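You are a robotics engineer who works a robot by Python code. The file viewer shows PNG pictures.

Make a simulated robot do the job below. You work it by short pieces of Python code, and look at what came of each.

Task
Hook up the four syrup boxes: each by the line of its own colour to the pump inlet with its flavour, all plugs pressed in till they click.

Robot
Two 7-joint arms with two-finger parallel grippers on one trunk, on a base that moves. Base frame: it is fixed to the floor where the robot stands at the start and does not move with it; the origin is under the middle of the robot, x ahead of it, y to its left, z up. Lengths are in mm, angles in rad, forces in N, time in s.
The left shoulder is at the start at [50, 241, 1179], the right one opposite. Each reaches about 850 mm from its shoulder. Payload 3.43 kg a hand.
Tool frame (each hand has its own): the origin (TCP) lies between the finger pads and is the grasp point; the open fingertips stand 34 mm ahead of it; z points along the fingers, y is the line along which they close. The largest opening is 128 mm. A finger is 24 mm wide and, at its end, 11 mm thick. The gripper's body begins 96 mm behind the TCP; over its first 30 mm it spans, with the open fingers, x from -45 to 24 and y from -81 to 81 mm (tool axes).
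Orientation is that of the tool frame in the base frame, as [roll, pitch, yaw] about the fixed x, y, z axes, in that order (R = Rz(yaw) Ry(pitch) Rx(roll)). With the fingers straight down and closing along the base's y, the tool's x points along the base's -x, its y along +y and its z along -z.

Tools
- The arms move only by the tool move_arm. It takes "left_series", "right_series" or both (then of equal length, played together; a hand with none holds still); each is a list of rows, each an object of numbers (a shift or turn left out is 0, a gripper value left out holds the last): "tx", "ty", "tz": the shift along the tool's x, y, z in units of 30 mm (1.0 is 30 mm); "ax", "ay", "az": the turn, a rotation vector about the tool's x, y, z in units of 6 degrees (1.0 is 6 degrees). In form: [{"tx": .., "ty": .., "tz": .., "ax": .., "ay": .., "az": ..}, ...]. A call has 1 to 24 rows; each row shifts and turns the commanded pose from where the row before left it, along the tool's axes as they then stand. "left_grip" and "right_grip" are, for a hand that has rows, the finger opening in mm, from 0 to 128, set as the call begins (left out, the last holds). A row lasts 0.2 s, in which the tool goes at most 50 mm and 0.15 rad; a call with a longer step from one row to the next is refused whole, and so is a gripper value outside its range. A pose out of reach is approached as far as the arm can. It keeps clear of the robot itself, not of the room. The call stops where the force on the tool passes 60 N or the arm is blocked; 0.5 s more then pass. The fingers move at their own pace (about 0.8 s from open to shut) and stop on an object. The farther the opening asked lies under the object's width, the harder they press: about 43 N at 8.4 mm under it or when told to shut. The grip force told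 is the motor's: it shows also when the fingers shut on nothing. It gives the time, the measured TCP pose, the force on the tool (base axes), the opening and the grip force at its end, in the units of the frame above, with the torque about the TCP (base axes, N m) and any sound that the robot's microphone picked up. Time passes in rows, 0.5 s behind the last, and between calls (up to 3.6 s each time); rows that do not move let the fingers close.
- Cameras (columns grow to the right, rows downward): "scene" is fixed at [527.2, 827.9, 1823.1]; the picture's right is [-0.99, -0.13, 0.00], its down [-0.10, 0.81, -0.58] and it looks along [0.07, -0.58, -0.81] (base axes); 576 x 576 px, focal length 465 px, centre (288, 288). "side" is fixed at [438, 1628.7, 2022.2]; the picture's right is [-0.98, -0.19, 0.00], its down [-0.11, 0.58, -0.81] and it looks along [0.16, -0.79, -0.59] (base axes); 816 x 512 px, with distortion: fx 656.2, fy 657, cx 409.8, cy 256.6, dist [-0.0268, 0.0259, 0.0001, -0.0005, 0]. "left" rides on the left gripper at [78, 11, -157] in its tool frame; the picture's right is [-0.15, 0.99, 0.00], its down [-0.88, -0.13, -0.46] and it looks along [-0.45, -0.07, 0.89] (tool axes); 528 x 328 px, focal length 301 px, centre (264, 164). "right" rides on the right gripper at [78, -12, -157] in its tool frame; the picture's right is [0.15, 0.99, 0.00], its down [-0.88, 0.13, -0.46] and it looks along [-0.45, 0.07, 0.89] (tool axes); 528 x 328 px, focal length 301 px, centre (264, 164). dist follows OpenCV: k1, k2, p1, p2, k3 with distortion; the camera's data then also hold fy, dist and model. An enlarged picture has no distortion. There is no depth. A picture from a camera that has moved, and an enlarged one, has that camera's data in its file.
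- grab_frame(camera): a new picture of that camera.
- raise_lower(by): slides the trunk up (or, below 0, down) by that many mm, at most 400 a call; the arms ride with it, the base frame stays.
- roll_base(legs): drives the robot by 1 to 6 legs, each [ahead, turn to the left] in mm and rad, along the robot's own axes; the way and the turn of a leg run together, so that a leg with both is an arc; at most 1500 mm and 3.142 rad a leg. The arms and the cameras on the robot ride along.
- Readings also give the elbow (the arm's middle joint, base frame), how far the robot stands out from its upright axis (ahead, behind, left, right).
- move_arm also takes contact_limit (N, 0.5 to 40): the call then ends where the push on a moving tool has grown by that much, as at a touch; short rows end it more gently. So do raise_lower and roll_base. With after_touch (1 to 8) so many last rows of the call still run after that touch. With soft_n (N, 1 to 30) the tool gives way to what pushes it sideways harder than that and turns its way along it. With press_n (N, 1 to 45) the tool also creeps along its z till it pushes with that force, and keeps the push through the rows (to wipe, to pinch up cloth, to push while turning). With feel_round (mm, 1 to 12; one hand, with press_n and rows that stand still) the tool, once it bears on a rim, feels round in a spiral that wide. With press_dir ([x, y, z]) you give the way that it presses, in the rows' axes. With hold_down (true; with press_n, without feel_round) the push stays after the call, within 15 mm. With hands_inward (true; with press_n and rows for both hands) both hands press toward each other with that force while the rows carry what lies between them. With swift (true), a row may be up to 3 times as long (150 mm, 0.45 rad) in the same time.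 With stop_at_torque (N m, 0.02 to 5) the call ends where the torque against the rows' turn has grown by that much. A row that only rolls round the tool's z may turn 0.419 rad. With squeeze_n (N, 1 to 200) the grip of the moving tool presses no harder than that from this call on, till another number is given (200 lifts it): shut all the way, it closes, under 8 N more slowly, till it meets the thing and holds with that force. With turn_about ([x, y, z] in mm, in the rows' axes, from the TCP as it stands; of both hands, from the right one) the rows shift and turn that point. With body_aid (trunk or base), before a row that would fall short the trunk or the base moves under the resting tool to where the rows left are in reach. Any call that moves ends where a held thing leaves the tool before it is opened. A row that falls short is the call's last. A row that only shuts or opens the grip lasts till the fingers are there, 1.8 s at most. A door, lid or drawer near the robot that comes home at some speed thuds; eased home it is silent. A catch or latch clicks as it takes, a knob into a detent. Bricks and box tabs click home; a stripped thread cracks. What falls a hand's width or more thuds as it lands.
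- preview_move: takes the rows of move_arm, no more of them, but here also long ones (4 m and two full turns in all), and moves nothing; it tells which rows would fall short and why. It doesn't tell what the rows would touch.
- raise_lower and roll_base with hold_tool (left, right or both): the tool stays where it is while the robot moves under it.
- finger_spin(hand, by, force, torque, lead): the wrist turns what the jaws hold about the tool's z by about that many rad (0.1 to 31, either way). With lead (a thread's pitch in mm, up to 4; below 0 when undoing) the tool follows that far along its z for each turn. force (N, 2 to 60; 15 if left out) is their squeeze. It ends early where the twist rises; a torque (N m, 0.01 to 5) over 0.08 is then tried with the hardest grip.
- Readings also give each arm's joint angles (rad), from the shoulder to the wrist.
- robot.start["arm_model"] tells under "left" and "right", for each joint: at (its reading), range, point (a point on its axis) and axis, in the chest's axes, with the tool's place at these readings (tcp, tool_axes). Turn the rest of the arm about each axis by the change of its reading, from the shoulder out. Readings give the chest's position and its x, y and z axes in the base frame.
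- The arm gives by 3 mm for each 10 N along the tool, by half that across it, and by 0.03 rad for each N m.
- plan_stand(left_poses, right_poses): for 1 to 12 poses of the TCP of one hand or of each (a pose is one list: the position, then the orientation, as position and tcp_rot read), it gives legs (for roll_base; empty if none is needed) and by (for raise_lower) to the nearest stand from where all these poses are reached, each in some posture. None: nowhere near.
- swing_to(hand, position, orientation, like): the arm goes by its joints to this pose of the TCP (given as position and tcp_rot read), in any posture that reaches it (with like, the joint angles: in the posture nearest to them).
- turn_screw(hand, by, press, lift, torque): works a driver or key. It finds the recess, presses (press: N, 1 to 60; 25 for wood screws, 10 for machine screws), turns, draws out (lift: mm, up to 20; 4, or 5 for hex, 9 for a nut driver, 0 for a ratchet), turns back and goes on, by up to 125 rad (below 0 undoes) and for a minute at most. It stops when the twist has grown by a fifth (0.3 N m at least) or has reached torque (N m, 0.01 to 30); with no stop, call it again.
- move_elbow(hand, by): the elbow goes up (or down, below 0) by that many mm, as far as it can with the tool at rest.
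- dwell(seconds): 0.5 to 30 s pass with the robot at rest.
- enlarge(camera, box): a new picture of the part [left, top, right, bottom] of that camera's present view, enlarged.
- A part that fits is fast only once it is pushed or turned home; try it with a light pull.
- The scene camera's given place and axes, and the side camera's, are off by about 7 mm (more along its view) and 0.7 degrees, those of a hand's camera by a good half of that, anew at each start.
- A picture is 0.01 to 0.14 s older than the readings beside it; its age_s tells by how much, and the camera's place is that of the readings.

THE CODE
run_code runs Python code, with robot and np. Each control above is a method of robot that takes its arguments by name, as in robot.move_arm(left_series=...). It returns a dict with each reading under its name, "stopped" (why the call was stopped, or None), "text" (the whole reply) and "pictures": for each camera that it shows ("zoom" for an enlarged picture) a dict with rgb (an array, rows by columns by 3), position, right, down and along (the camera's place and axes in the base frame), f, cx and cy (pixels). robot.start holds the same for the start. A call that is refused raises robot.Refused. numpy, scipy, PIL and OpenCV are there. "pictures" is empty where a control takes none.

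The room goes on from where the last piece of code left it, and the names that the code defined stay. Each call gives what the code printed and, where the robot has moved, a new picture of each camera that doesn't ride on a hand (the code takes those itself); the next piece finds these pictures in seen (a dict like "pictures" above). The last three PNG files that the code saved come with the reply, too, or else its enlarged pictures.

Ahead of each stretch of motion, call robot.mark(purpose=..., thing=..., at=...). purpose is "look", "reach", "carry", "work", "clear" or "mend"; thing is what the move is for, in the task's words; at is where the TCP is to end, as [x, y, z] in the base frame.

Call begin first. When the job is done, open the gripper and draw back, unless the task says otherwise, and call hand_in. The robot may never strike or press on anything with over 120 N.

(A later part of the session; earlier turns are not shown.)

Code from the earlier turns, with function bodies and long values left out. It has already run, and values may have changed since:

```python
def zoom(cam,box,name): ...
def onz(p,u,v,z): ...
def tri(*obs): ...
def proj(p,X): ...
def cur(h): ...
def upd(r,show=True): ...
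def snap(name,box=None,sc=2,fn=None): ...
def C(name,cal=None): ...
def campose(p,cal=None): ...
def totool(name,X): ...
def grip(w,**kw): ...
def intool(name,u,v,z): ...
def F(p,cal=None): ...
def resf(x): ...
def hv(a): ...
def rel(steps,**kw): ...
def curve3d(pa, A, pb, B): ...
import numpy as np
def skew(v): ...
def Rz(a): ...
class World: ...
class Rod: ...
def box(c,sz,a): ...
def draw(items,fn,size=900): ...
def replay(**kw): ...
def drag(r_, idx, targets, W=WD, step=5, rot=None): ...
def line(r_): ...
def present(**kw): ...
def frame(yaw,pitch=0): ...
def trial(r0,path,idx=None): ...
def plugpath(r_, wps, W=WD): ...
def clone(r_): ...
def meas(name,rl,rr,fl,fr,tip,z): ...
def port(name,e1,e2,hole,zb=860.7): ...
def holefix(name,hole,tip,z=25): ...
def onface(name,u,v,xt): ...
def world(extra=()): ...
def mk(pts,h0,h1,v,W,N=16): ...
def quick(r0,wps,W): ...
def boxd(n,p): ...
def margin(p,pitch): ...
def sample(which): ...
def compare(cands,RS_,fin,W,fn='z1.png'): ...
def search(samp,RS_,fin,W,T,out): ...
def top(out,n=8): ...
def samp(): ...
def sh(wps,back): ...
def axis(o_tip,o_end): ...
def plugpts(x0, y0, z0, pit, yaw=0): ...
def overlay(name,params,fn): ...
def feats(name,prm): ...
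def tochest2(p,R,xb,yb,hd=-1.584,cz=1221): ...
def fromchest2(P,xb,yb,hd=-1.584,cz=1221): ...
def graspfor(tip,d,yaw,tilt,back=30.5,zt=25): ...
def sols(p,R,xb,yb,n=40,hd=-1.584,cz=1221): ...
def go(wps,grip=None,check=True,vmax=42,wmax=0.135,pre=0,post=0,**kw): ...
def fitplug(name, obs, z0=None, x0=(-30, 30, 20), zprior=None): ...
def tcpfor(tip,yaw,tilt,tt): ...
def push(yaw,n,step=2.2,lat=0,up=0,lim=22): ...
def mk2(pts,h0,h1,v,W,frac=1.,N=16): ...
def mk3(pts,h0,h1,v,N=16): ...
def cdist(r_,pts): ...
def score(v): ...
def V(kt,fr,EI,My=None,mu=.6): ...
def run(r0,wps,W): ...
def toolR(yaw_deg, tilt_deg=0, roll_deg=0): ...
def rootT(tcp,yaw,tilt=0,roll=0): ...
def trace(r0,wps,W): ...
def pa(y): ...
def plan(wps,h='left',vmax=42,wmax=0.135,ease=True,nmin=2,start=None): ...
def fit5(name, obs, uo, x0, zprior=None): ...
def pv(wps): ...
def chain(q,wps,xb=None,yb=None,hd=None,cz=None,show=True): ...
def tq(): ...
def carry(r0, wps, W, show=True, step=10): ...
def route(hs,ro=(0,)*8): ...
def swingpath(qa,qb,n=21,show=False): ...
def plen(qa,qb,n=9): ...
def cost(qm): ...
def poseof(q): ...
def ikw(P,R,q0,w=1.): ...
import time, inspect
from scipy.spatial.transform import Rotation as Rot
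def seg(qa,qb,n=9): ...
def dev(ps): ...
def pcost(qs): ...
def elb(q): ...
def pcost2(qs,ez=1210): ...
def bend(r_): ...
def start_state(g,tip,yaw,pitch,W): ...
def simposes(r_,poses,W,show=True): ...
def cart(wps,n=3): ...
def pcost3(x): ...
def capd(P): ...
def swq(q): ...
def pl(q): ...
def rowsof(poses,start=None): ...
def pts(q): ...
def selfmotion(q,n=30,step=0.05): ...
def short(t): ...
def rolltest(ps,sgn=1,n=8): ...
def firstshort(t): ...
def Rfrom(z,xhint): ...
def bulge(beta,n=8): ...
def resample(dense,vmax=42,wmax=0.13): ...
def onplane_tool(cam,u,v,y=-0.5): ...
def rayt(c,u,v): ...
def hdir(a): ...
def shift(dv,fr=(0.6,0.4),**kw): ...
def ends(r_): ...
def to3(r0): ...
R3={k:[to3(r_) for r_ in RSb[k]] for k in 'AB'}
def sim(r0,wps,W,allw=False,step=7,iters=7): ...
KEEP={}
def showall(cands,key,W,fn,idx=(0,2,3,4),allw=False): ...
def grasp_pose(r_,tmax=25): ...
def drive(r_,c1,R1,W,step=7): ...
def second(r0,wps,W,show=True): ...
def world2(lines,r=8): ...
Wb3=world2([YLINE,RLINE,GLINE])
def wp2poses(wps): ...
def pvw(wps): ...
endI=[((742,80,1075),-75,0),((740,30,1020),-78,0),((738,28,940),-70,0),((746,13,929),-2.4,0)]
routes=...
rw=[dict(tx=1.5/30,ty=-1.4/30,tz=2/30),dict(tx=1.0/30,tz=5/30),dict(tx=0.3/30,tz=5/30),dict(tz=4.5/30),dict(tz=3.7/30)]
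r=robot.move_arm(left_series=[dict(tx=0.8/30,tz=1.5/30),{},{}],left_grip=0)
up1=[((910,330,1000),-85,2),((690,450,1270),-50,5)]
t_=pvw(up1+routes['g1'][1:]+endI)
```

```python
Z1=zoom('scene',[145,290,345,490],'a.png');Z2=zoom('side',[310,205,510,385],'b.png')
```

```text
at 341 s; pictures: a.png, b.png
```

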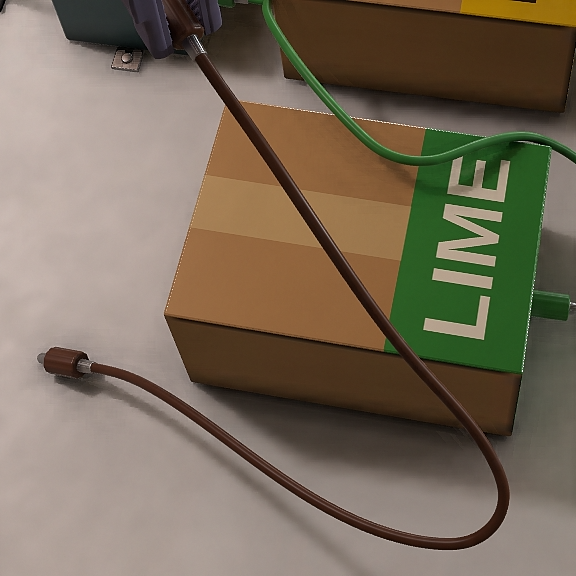

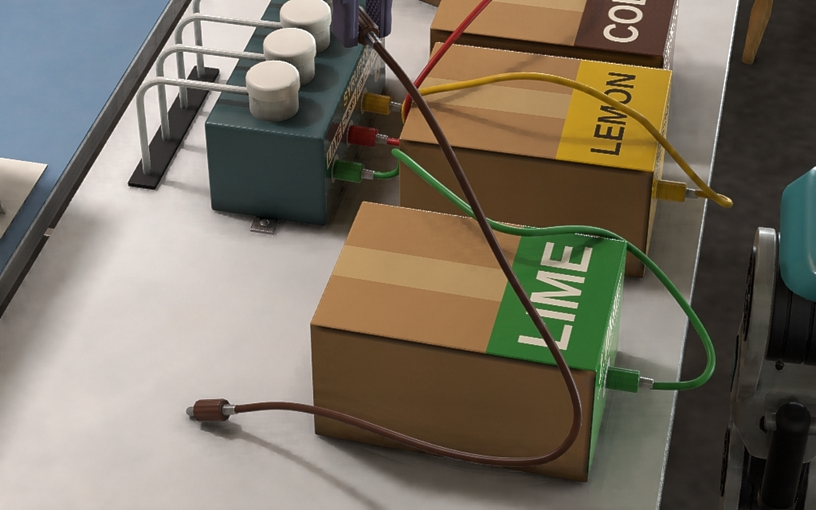

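```python
A=np.array([(203,57),(250,130),(300,203),(350,277),(400,345),(450,402),(485,445),(502,490),(495,525),(460,543),(410,537),(350,514),(290,484),(230,443),(180,405),(135,378),(92,367),(38,359)],float)
Bq=np.array([(378,43),(410,88),(445,148),(480,218),(510,275),(545,335),(570,385),(578,420),(565,450),(525,461),(470,455),(410,442),(350,419),(290,406),(235,409),(187,413)],float)
BL=curve3d(F(Z1),A,F(Z2),Bq);print(np.round(BL).astype(int).tolist())
print(tri((F(Z1),38,359),(F(Z2),187,413)),tri((F(Z1),92,367),(F(Z2),235,409)),tri((F(Z1),203,57),(F(Z2),378,43)))
TOP=[]
for i in range(5):
    if i==1: continue
    r_,t=sim(R3['B'][i],up1,Wb3);TOP.append(r_);P=r_.P()
    dm=np.mean([np.linalg.norm(P-p[:3],axis=1).min() for p in BL])
    print(i,t,round(dm),np.round(P[7::16]).astype(int).tolist())
```

```text
[[962, -216, 146, 0], [643, 503, 1228, 0], [615, 528, 1202, 0], [587, 548, 1163, 0], [578, 437, 783, 0], [532, 505, 859, 0], [507, 591, 1044, 0], [494, 609, 1025, 0], [497, 625, 1008, 0], [516, 634, 997, 0], [538, 687, 1211, 0], [562, 695, 1270, 0], [625, 603, 961, 0], [600, 697, 1352, 0], [616, 693, 1375, 0], [753, 528, 902, 0], [792, 517, 881, 0], [839, 508, 859, 0]]
(array([839.46, 508.27, 859.06]), [0.0, 0.0]) (array([792.07, 516.91, 881.01]), [0.4, 0.4]) (array([ 672.64,  472.42, 1245.21]), [0.9, 0.9])
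0 [918, 476, 865] y-29 p-17 150 [[653, 497, 1222], [614, 537, 1155], [584, 559, 1075], [554, 575, 994], [594, 596, 932], [680, 588, 916], [762, 557, 910], [840, 518, 895]]
2 [756, 497, 864] y-32 p-43 149 [[649, 497, 1229], [592, 548, 1183], [539, 596, 1133], [489, 653, 1090], [530, 691, 1049], [597, 646, 1016], [648, 583, 979], [698, 531, 929]]
3 [858, 450, 864] y-30 p-24 138 [[651, 496, 1224], [606, 541, 1164], [567, 576, 1092], [529, 613, 1022], [570, 631, 964], [647, 594, 944], [717, 542, 931], [785, 492, 906]]
4 [868, 478, 864] y-28 p-25 141 [[651, 496, 1223], [607, 536, 1158], [567, 561, 1084], [524, 589, 1013], [561, 621, 959], [645, 602, 944], [722, 560, 932], [794, 516, 907]]
at 341 s; pictures: none, as the robot has not moved
```

```python
def pinto(r0,tipP,yaw,pit,W,kink=None):
    r_=start_state(r0,np.array(tipP,float)-[0,0,3],yaw,pit,W)
    r_.pins=[];r_.settle(W,8);return r_
TOP2=[pinto(r_,(839,508,865),-10,-24,Wb3) for r_ in TOP]
for r_ in TOP2: print(ends(r_),np.round(r_.P()[7::16]).astype(int).tolist())
def showall2(cands,RS,W,fn,allw=True):
    items=[];cols=['red','blue','green','orange','purple','black']
    for (nm,wps),col in zip(cands.items(),cols):
        for i,r0 in enumerate(RS):
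            r_,t=sim(r0,wps,W,allw);print(nm,col,i,t);items.append((r_.P(),col));KEEP[(nm,i)]=r_
    draw(items,fn)
t0=time.time()
cands={'h1':routes['g1'][1:]+endI,
       'h2':[((740,380,1120),-85,0),((750,220,1085),-90,0),((745,80,1060),-85,0),((740,30,1010),-82,0),((738,28,940),-72,0),((746,13,929),-2.4,0)]}
showall2(cands,[TOP2[i] for i in (0,1,2,3)],Wb3,'z1.png');print(time.time()-t0)
```

```text
[841, 524, 864] y-26 p-23 [[649, 495, 1225], [597, 535, 1167], [546, 560, 1098], [496, 584, 1031], [521, 621, 970], [604, 623, 943], [686, 596, 927], [763, 561, 903]]
[770, 516, 864] y-26 p-42 [[649, 497, 1229], [593, 547, 1183], [539, 595, 1132], [487, 651, 1088], [527, 690, 1046], [597, 649, 1015], [653, 591, 978], [708, 544, 928]]
[836, 509, 864] y-21 p-28 [[650, 496, 1226], [597, 542, 1171], [549, 578, 1108], [500, 617, 1046], [533, 645, 987], [612, 620, 961], [687, 577, 941], [760, 538, 911]]
[835, 514, 864] y-24 p-29 [[650, 496, 1224], [598, 536, 1165], [549, 564, 1098], [496, 595, 1035], [527, 635, 983], [611, 622, 962], [688, 584, 943], [761, 546, 912]]
h1 red 0 [849, 527, 867] y-19 p-8 | [902, 536, 865] y2 p-19 | [916, 564, 864] y11 p-30 | [845, 669, 864] y50 p-32 | [779, 691, 864] y76 p-34 | [732, 693, 872] y91 p-36 | [780, 679, 868] y94 p-5
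h1 red 1 [814, 481, 864] y-20 p-25 | [924, 450, 864] y-8 p-22 | [934, 545, 864] y8 p-26 | [879, 647, 864] y39 p-29 | [845, 647, 868] y76 p-7 | [852, 569, 867] y74 p-7 | [850, 561, 867] y75 p-8
h1 red 2 [844, 510, 867] y-11 p-10 | [886, 504, 865] y0 p-17 | [881, 562, 864] y8 p-27 | [810, 664, 864] y48 p-32 | [738, 699, 864] y75 p-33 | [670, 697, 887] y98 p-30 | [678, 693, 889] y97 p-31
h1 red 3 [840, 516, 866] y-14 p-15 | [867, 516, 864] y3 p-22 | [854, 586, 864] y20 p-34 | [781, 672, 864] y60 p-35 | [737, 688, 864] y76 p-35 | [670, 690, 884] y99 p-32 | [672, 691, 886] y99 p-32
h2 blue 0 [891, 515, 867] y-33 p-7 | [1007, 511, 866] y-5 p-15 | [1014, 512, 864] y21 p-22 | [1026, 513, 865] y33 p-18 | [1026, 513, 865] y38 p-17 | [1037, 515, 867] y42 p-8 | [1038, 514, 867] y42 p-8
h2 blue 1 [829, 416, 864] y-60 p-29 | [893, 255, 864] y-53 p-20 | [946, 193, 864] y-36 p-22 | [958, 188, 864] y-35 p-22 | [958, 188, 864] y-35 p-22 | [959, 187, 864] y-35 p-21 | [959, 187, 864] y-36 p-20
h2 blue 2 [894, 477, 866] y-33 p-13 | [990, 427, 866] y-13 p-14 | [1005, 466, 864] y10 p-22 | [1030, 449, 866] y26 p-14 | [1031, 449, 866] y28 p-12 | [1033, 449, 868] y36 p-5 | [1034, 448, 868] y35 p-5
h2 blue 3 [839, 512, 864] y-34 p-25 | [936, 491, 865] y0 p-19 | [938, 522, 864] y-3 p-26 | [880, 664, 864] y41 p-30 | [838, 696, 864] y58 p-32 | [816, 671, 867] y89 p-11 | [818, 668, 867] y90 p-9
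33.11662030220032
at 341 s; pictures: z1.png
```

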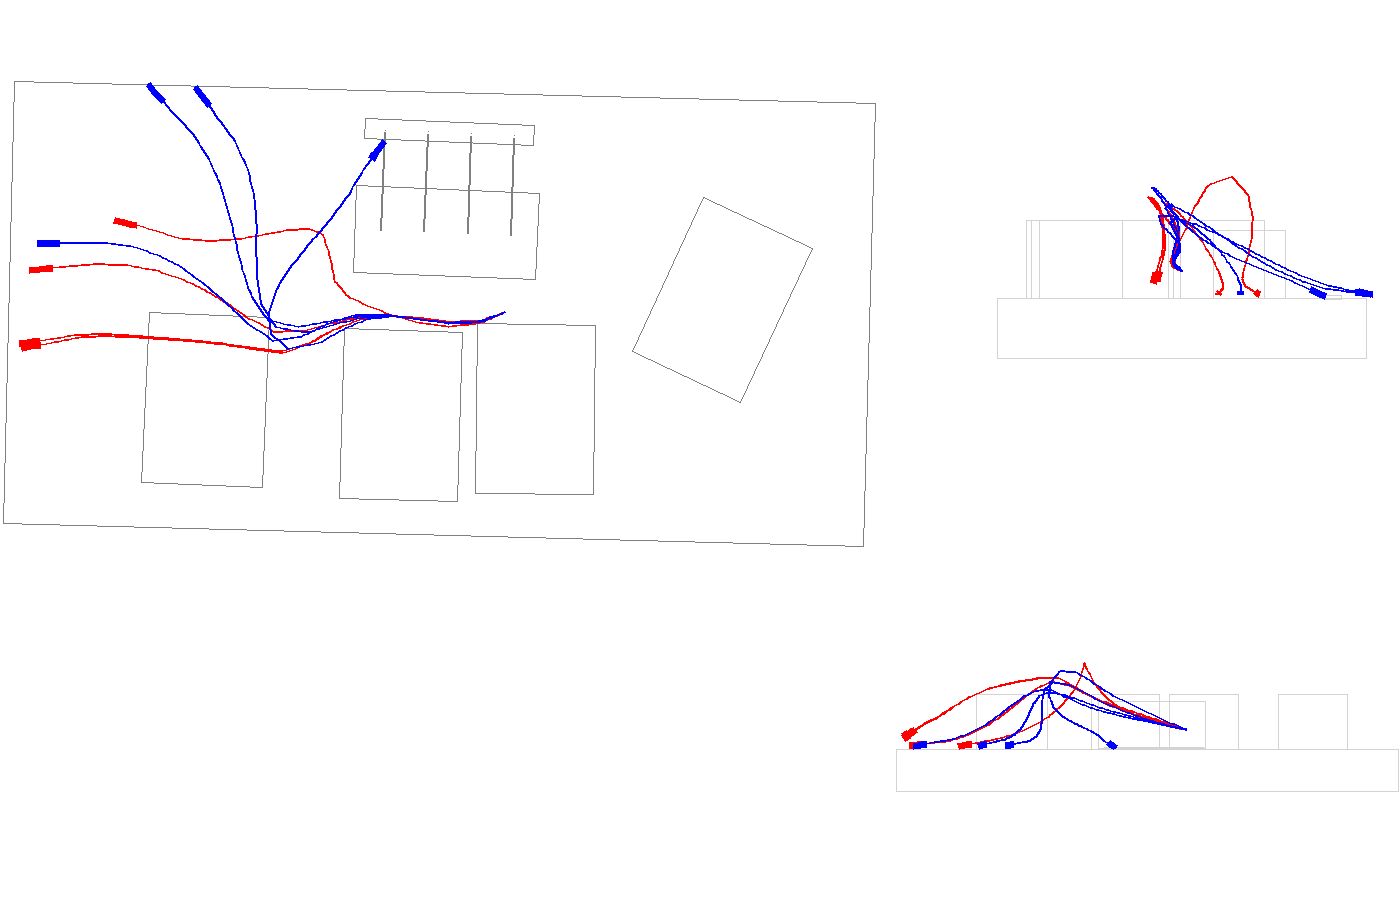

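```python
w1=[((715,370,1120),-60,0),((738,220,1090),-70,0),((742,80,1075),-75,0)]
t_=pvw(w1+endI[1:]);print(t_)
if 'every row' in t_:
    go(w1,vmax=32)
    snap('b7',None,2,'a.png')
```

```text
every row is in reach
t 345.4 stop None L [741.6, 79.4, 1071.9] [3.139, -0.005, 1.828] F [0.7, 0.1, 1.3] Tq [0.0, 0.0, -0.01] w 17.5 43.5
   q [1.707, 0.574, 1.279, 2.068, -1.778, -1.7, -2.424] elb [593.5, -179.6, 1265.3] base [165.3, 117.0, -1.563] chest [164.9, 112.4, 1223.6]
   * left joints allow a turn about the tool's z of [0.524, -5.411]
   * stops so far 1
at 346 s; pictures: scene, side, a.png
```

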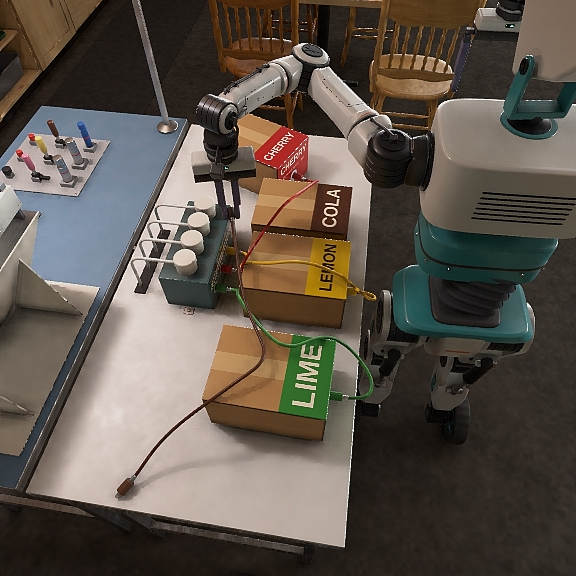

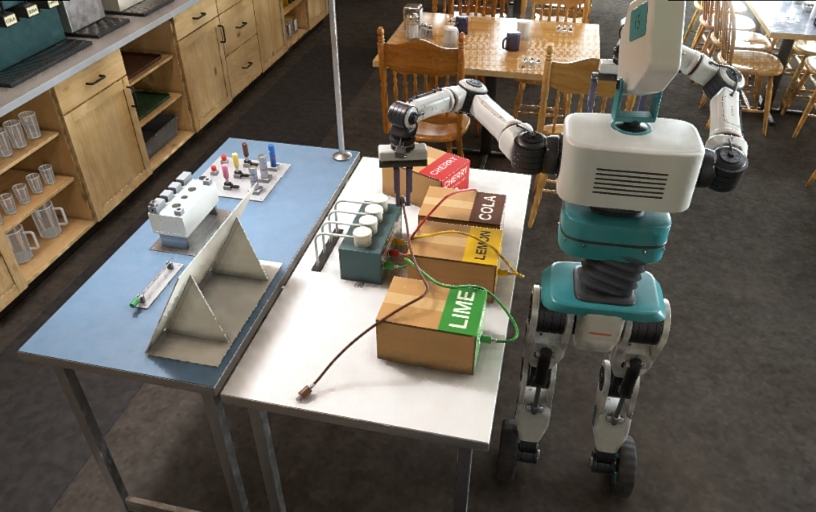

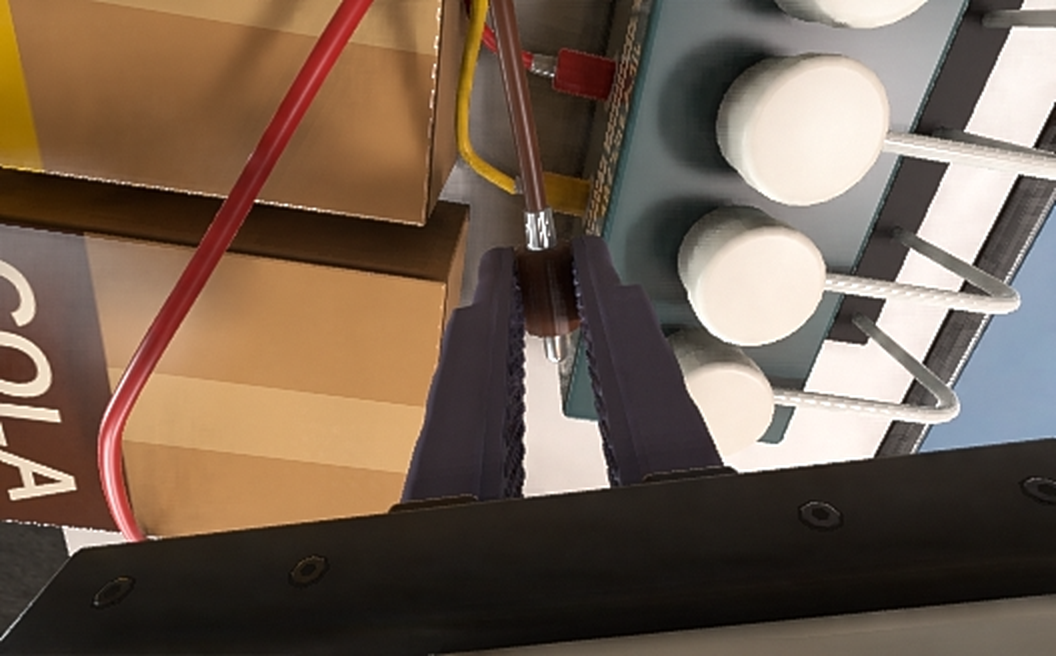

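```python
c=C('b7')
for nm,uv,z in [('cola top corner',(446,283),990),('cola top edge',(427,400),990),('cola bottom',(469,206),860.7),('lemon top corner',(423,226),990),('lemon top edge',(443,0),990),('pump top',(655,0),973),('pump corner',(565,415),973),('yellow front',(590,196),904),('yellow tail',(517,187),904)]:
    print(nm,onz(c,*uv,z))
snap('b8',[215,115,335,205],2,'a.png')
Z1=zoom('scene',[195,180,285,270],'b.png');Z2=zoom('side',[380,180,440,220],'c.png')
```

```text
cola top corner [703.75  52.33 990.  ]
cola top edge [698.    -7.59 990.  ]
cola bottom [703.17  50.16 860.7 ]
lemon top corner [693.21  76.19 990.  ]
lemon top edge [697.25 157.52 990.  ]
pump top [773.17 166.7  973.  ]
pump corner [765.97 -20.62 973.  ]
yellow front [770.37  75.03 904.  ]
yellow tail [730.68  75.49 904.  ]
at 346 s; pictures: a.png, b.png, c.png
```

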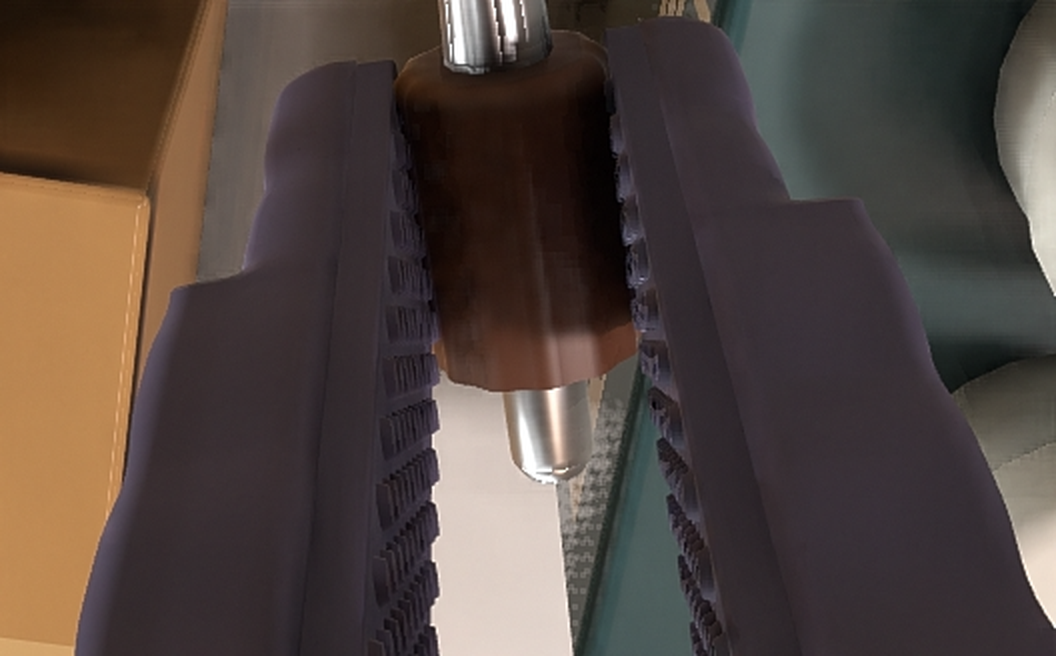

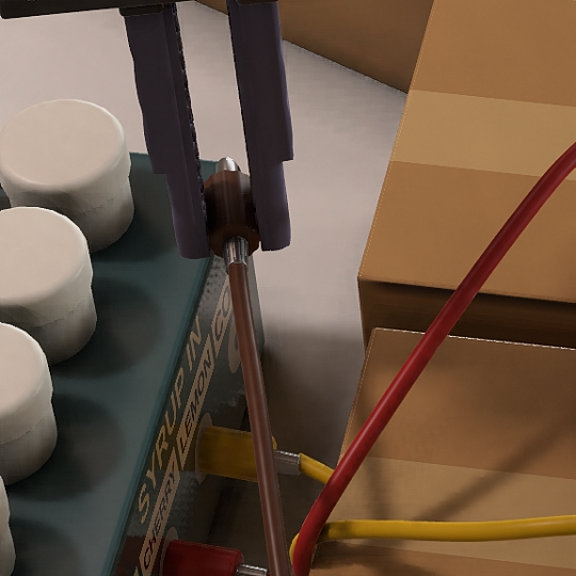

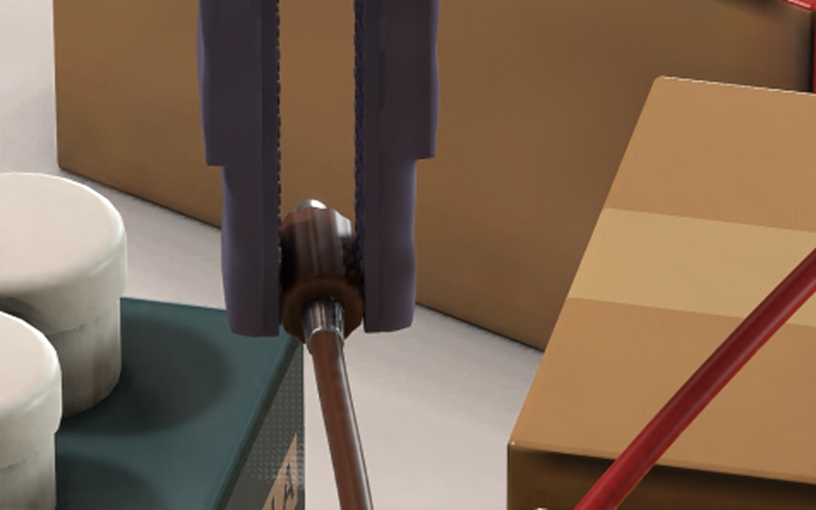

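```python
w2=[((739,38,1010),-78,0),((736,29,955),-72,0),((735,27,935),-52,0),((734.5,25,930.5),-28,0)]
t_=pvw(w2+[((738,13,930),-2.4,0),((750,13,930),-2.4,0)]);print(t_)
if 'every row' in t_:
    go(w2,vmax=22,wmax=0.11)
    snap('b9',[215,95,335,215],2,'a.png')
    snap('b10',None,2,'b.png')
```

```text
every row is in reach
t 349.1 stop None L [738.8, 27.0, 932.2] [3.135, 0.002, 2.65] F [3.8, 4.4, 1.0] Tq [0.08, -0.02, -0.27] w 17.5 43.1
   q [1.574, 0.426, 1.766, 2.103, -1.473, -1.395, -1.47] elb [555.4, -208.4, 1221.9] base [165.3, 117.1, -1.563] chest [165.1, 112.7, 1223.6]
   * left joints allow a turn about the tool's z of [1.571, -4.363]
   * stops so far 1
at 349 s; pictures: scene, side, a.png, b.png
```

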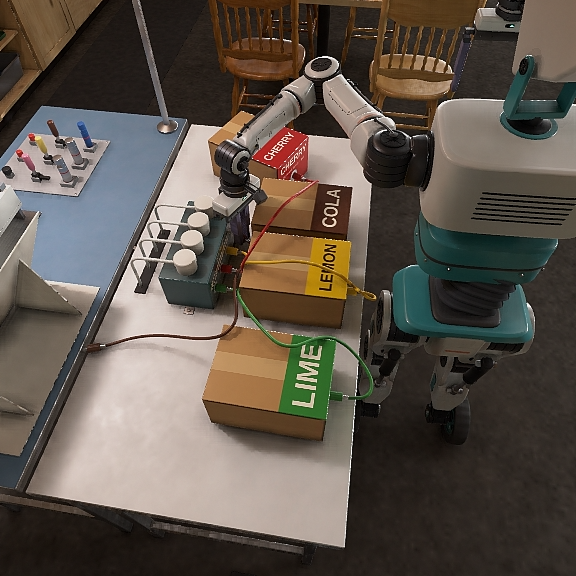

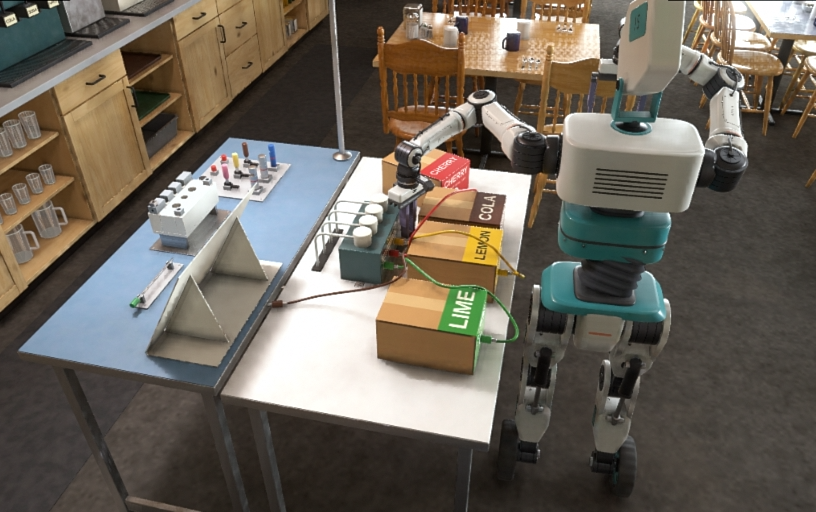

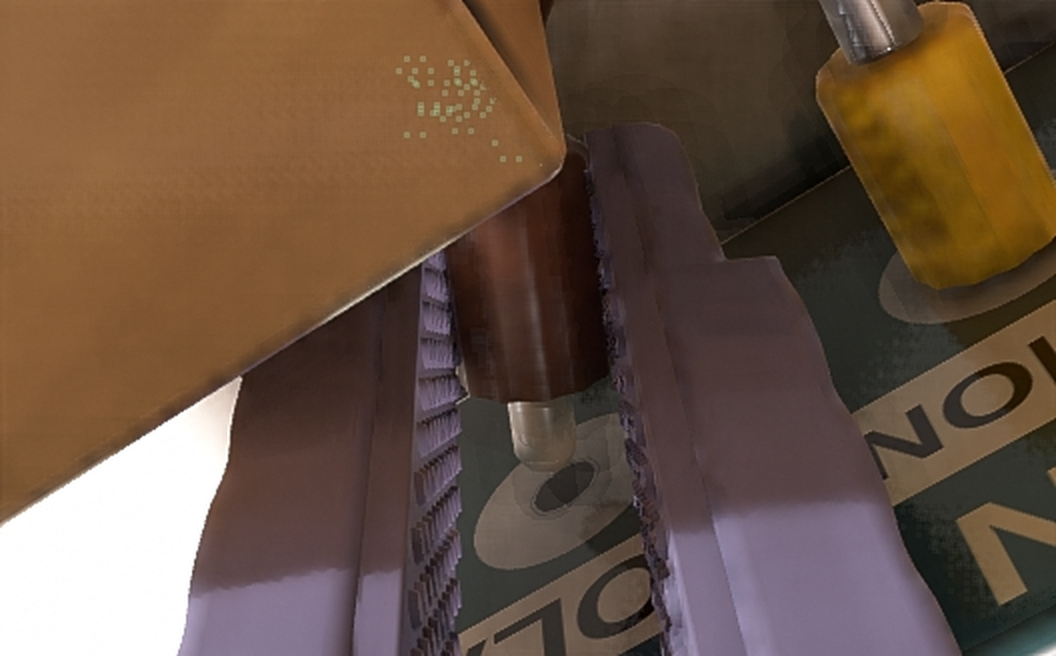

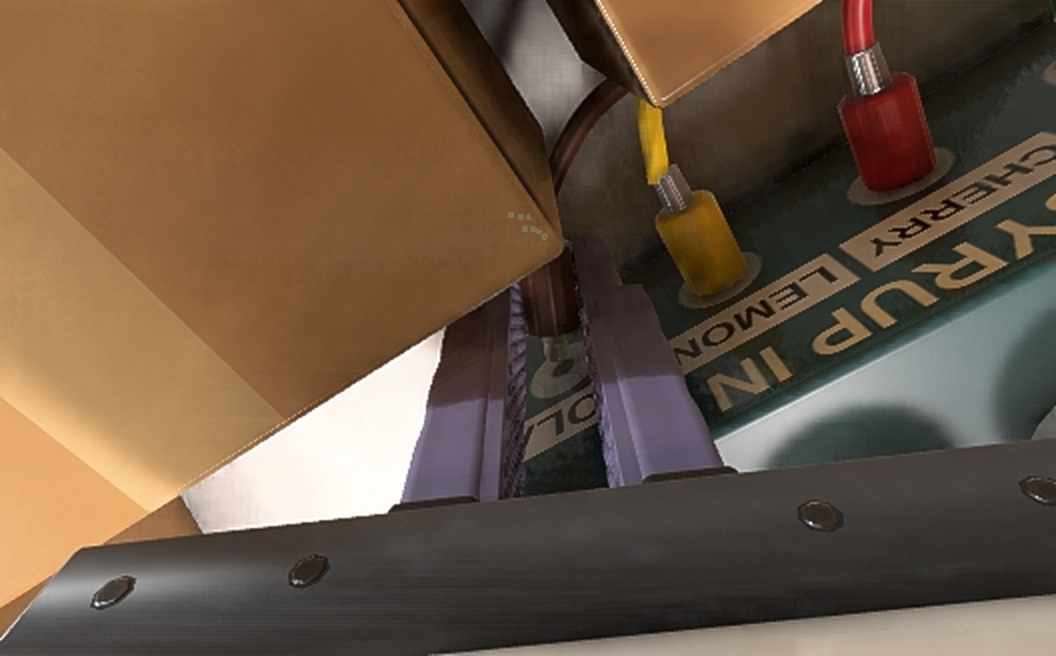

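```python
Z1=zoom('scene',[215,212,255,252],'a.png');Z2=zoom('side',[385,210,425,240],'b.png')
snap('b11',[250,150,310,195],2,'c.png')
c=C('b9');Pc,Rc=cur('left')
for z in (903,904,905): print(z,onz(c,566,484,z),onz(c,546,457,z))
print(Pc+Rc@np.array([-30.5,-0.5,26.7]))
```

```text
903 [768.41  13.25 903.  ] [763.59  13.5  903.  ]
904 [767.89  13.54 904.  ] [763.09  13.78 904.  ]
905 [767.36  13.83 905.  ] [762.59  14.07 905.  ]
[765.58  12.29 905.56]
at 349 s; pictures: a.png, b.png, c.png
```

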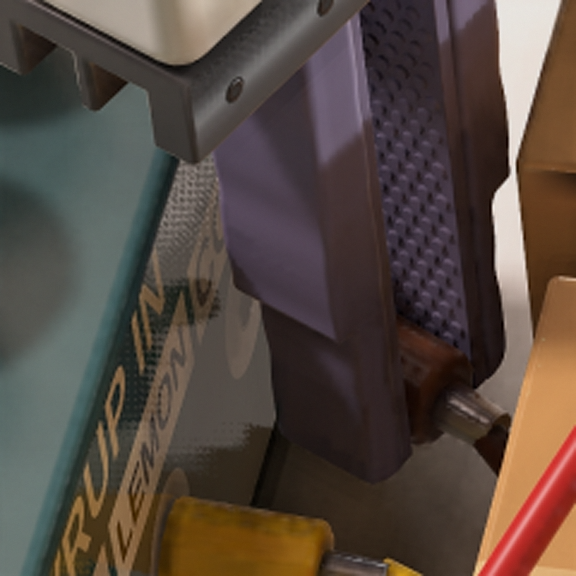

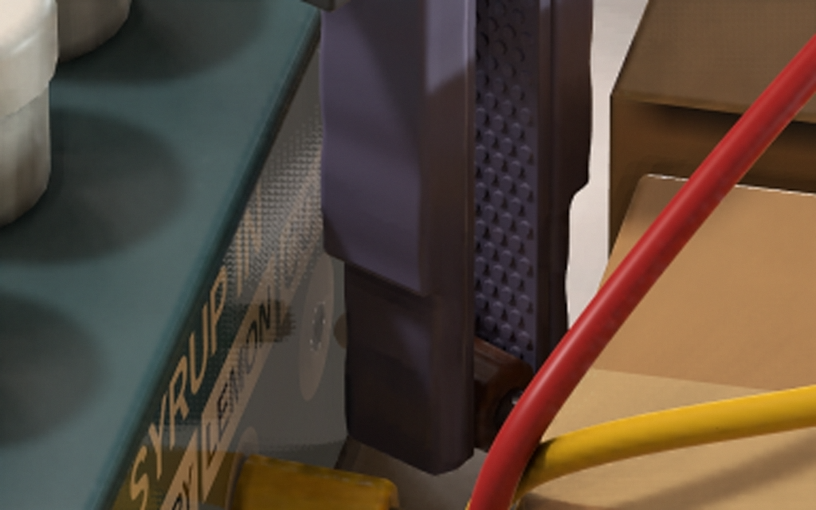

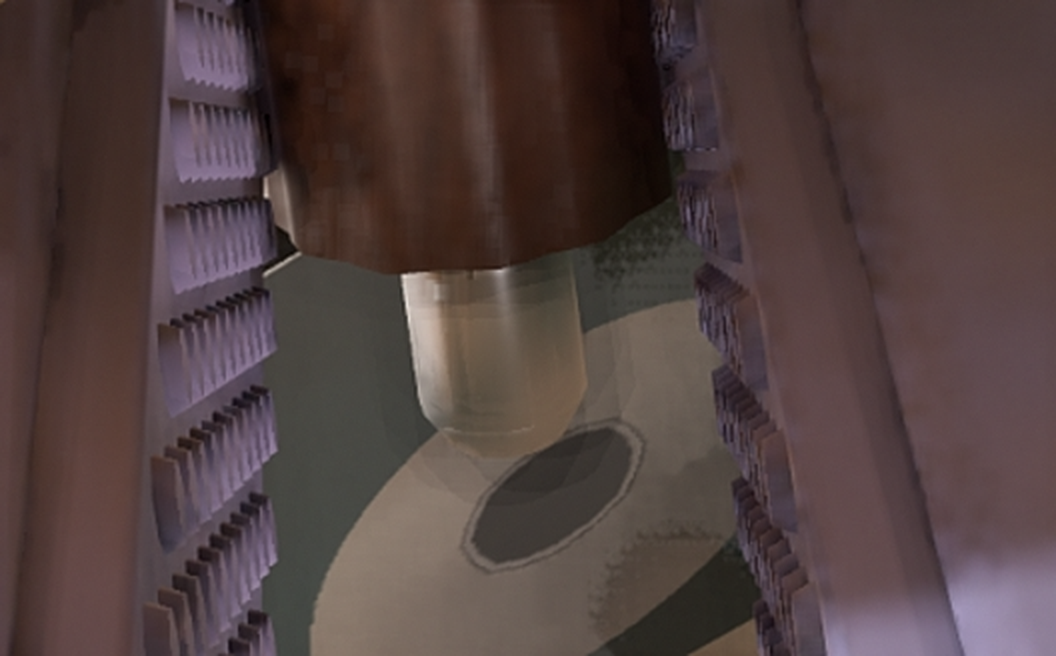

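```python
c=C('b11');Pc,Rc=cur('left')
H=tri((F(Z2),318,324),(c,553,496));T=tri((F(Z2),338,331),(c,506,432));print(H,T,T[0]-H[0],Rc.T@(T[0]-Pc))
z1=F(Z1);z2=F(Z2)
for nm,pt in [('near rear tip in',(12,8.75,34)),('near rear tip out',(12,19.75,34)),('near front out',(-12,19.75,34)),('far rear in',(12,-8.75,34)),('far rear out',(12,-19.75,34)),('tip26.7',(-28.4,-.5,26.7)),('tip29',(-30.2,-.5,29)),('rear26.7',(12.1,-.5,26.7)),('rear29',(10.3,-.5,29)),('end26.7',(24.1,-.5,26.7)),('end29',(22.3,-.5,29))]:
    X=Pc+Rc@np.array(pt);print(nm,np.round(proj(z1,X)),np.round(proj(z2,X)))
for z in (903,904,905): print(z,np.round(proj(z2,onz(c,553,496,z))),np.round(proj(z1,onz(c,553,496,z))),onz(c,553,496,z))
Z3=zoom('side',[388,218,412,238],'b.png');Z4=zoom('scene',[226,228,252,250],'a.png')
```

```text
(array([768.64,  12.98, 903.68]), [0.3, 0.3]) (array([764.82,  12.93, 902.6 ]), [0.2, 0.2]) [-3.82 -0.05 -1.08] [-29.52  -0.32  29.66]
near rear tip in [415. 450.] [477. 450.]
near rear tip out [378. 487.] [441. 475.]
near front out [275. 431.] [342. 429.]
far rear in [474. 392.] [535. 410.]
far rear out [510. 356.] [571. 385.]
tip26.7 [271. 299.] [344. 321.]
tip29 [265. 303.] [336. 327.]
rear26.7 [444. 393.] [509. 397.]
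rear29 [437. 397.] [501. 403.]
end26.7 [496. 421.] [558. 420.]
end29 [489. 425.] [551. 426.]
903 [319. 328.] [247. 304.] [768.64  12.88 903.  ]
904 [321. 324.] [249. 302.] [768.11  13.17 904.  ]
905 [324. 321.] [251. 300.] [767.58  13.46 905.  ]
at 349 s; pictures: b.png, a.png
```

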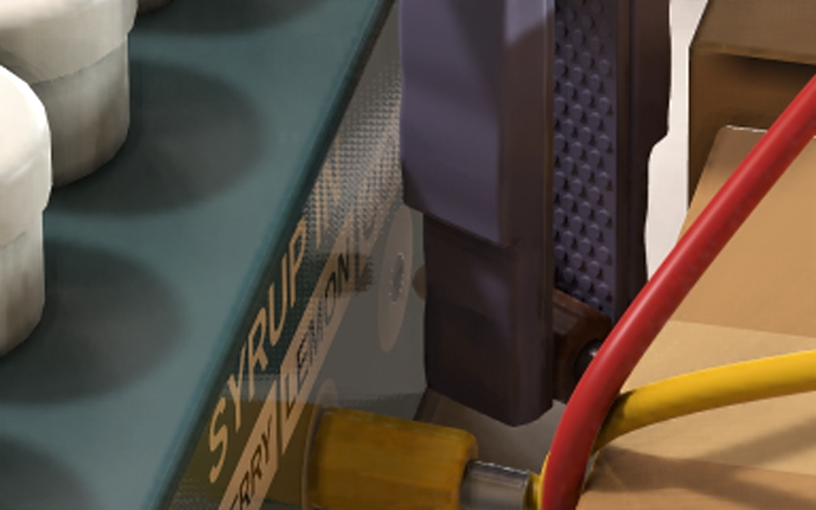

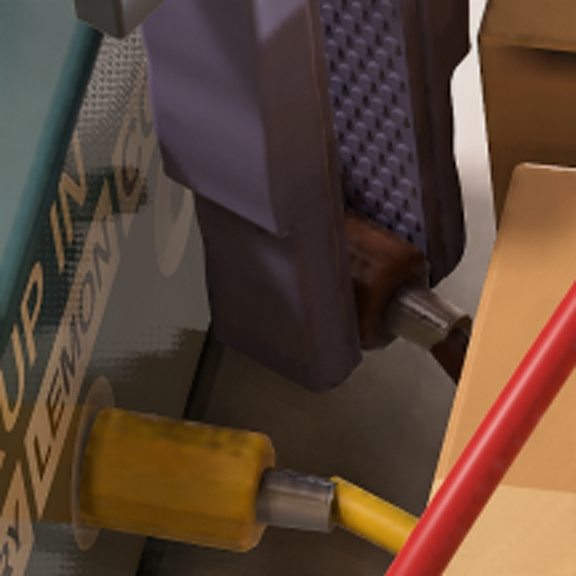

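```python
TTb=np.array([-29.5,-0.4,29.0])
def pivot(steps,TTx,**kw):
    p,R=cur('left');tp=p+R@TTx;ps=[]
    for dy,dv in steps:
        R=Rot.from_rotvec([0,0,np.radians(dy)]).as_matrix()@R;tp=tp+np.array(dv,float);ps.append((tp-R@TTx,R))
    r=robot.move_arm(left_series=rowsof(ps),**kw);upd(r)
    p,R=cur('left');print('tip',p+R@TTx,'heading %.1f'%np.degrees(np.arctan2(-R[1,0],-R[0,0])));return r
robot.mark(purpose='work',thing='brown line plug into the COLA pump inlet',at=[751.5,13.5,932.5])
pivot([(2.75,(0.4,0,0.1))]*4,TTb,contact_limit=10)
snap('b12',[250,150,310,195],2,'a.png');Z3=zoom('side',[388,218,412,238],'b.png')
```

```text
t 350.5 stop None L [740.6, 25.0, 933.9] [3.124, 0.006, 2.838] F [7.4, 11.3, -0.1] Tq [0.26, -0.2, -0.56] w 17.5 43.0
   q [1.58, 0.414, 1.765, 2.103, -1.477, -1.379, -1.269] elb [551.0, -208.8, 1220.4] base [165.4, 117.1, -1.563] chest [165.6, 114.4, 1225.0]
   * left joints allow a turn about the tool's z of [1.745, -4.189]
   * stops so far 1
tip [768.95  16.23 905.07] heading -17.4
at 350 s; pictures: scene, side, a.png, b.png
```

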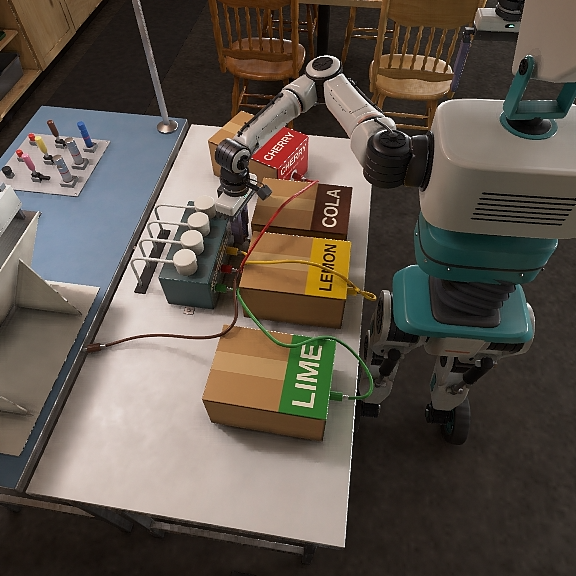

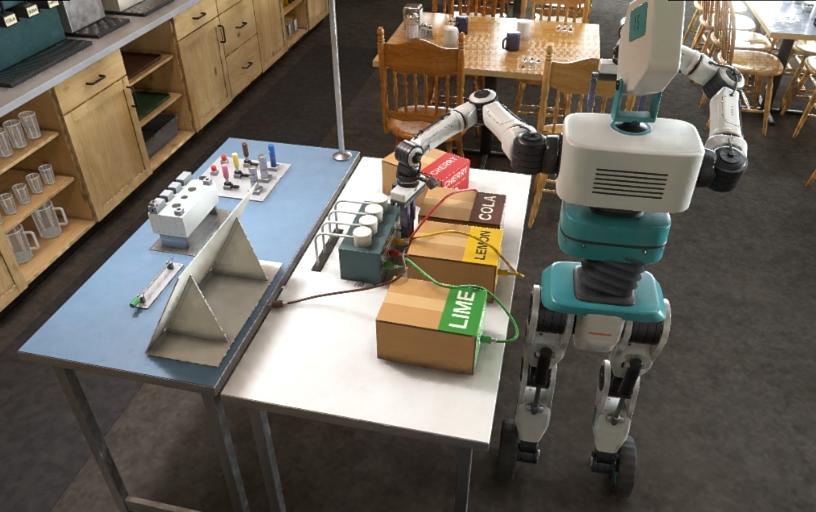

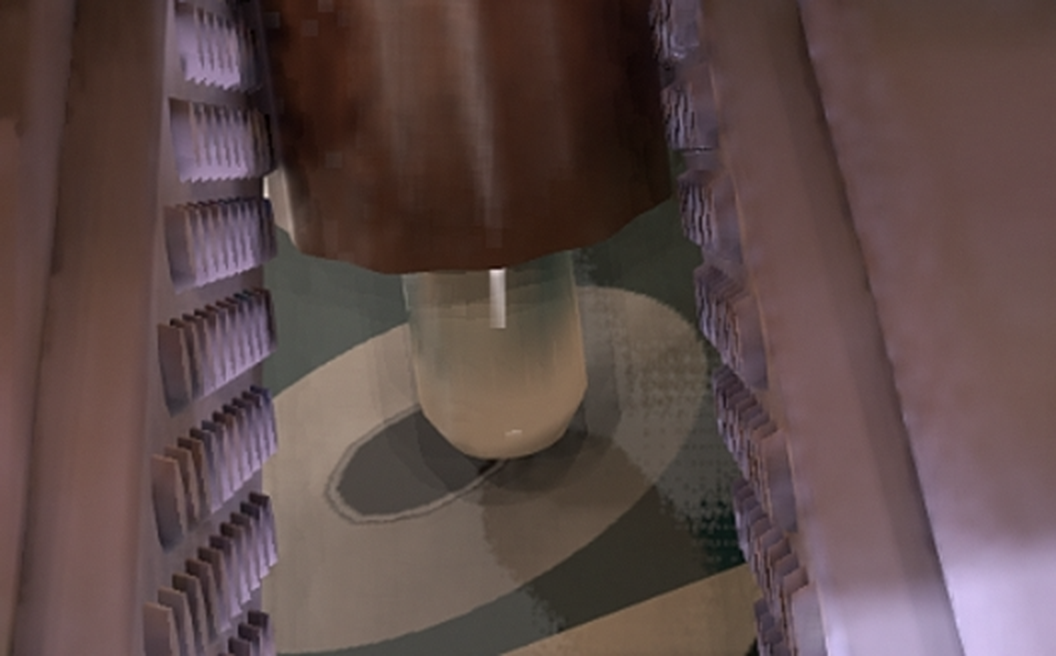

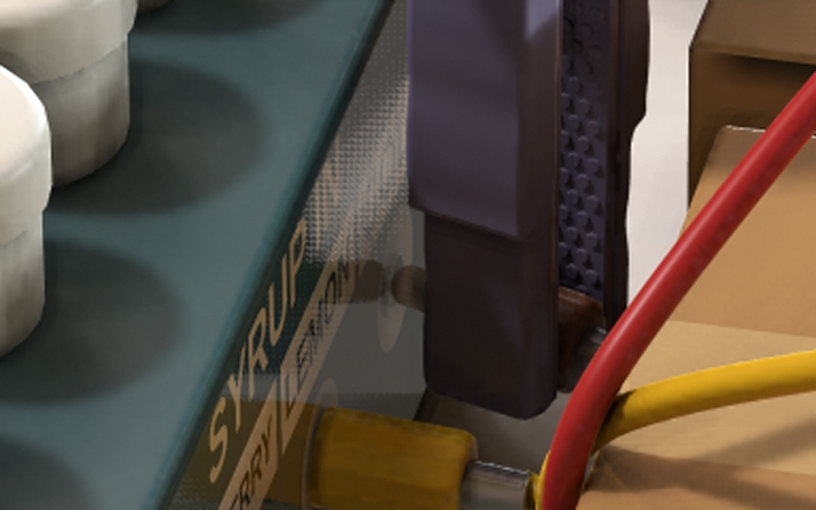

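```python
c=C('b12');Pc,Rc=cur('left')
H=tri((F(Z3),397,278),(c,425,462));T=tri((F(Z3),412,286),(c,503,385));print(H,T,T[0]-H[0],Rc.T@(T[0]-Pc))
Z4=zoom('side',[394,225,406,233],'b.png');Z5=zoom('scene',[228,228,240,240],'a.png')
```

```text
(array([769.21,  12.5 , 903.13]), [0.3, 0.3]) (array([765.31,  18.2 , 905.75]), [0.5, 0.5]) [-3.9   5.7   2.62] [-25.44   0.4   28.31]
at 350 s; pictures: b.png, a.png
```

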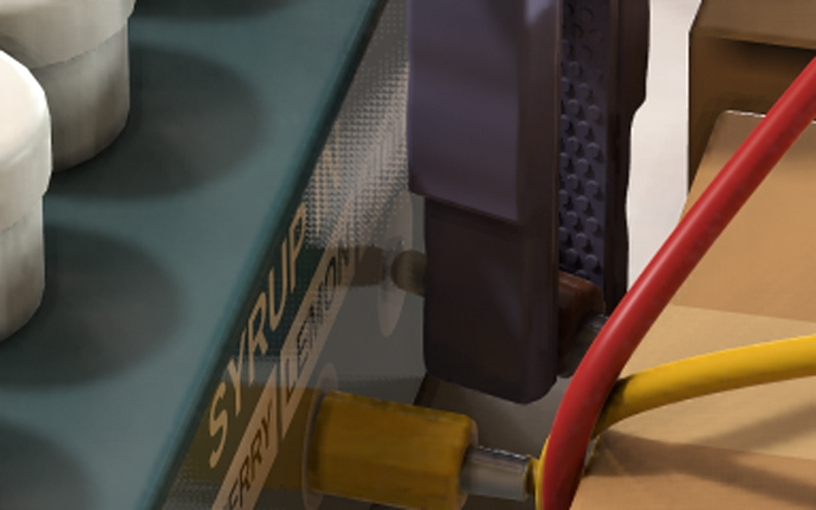

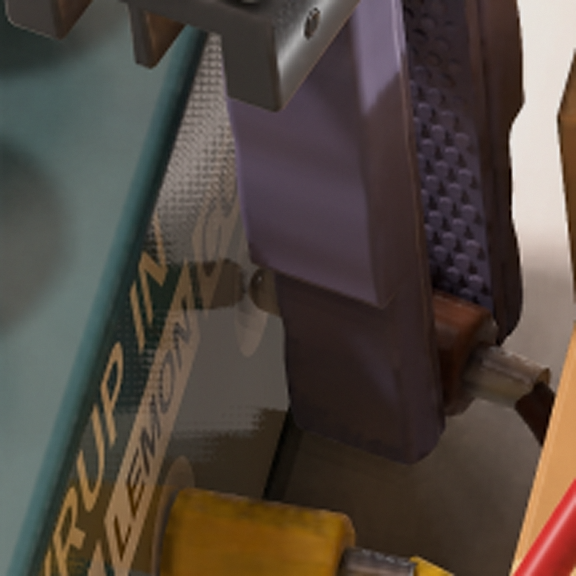

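```python
TTb=np.array([-25.5,0,28.5])   # centre of the rounded tip
pivot([(0,(-0.2,-2.0,-0.8)),(0,(0,-1.9,-0.7)),(0,(0.2,-1.6,-0.5))],TTb,contact_limit=10)
snap('b13',[250,150,310,195],2,'a.png');Z3=zoom('side',[388,218,412,238],'b.png')
```

```text
t 351.5 stop None L [739.6, 18.3, 931.4] [3.13, 0.005, 2.839] F [7.5, 7.6, 1.4] Tq [0.24, -0.15, -0.46] w 17.5 42.9
   q [1.581, 0.4, 1.768, 2.098, -1.477, -1.379, -1.246] elb [548.0, -214.0, 1224.0] base [165.3, 117.0, -1.563] chest [165.5, 114.1, 1224.9]
   * left joints allow a turn about the tool's z of [1.745, -4.189]
   * stops so far 1
tip [764.18  10.97 903.03] heading -17.3
at 351 s; pictures: scene, side, a.png, b.png
```

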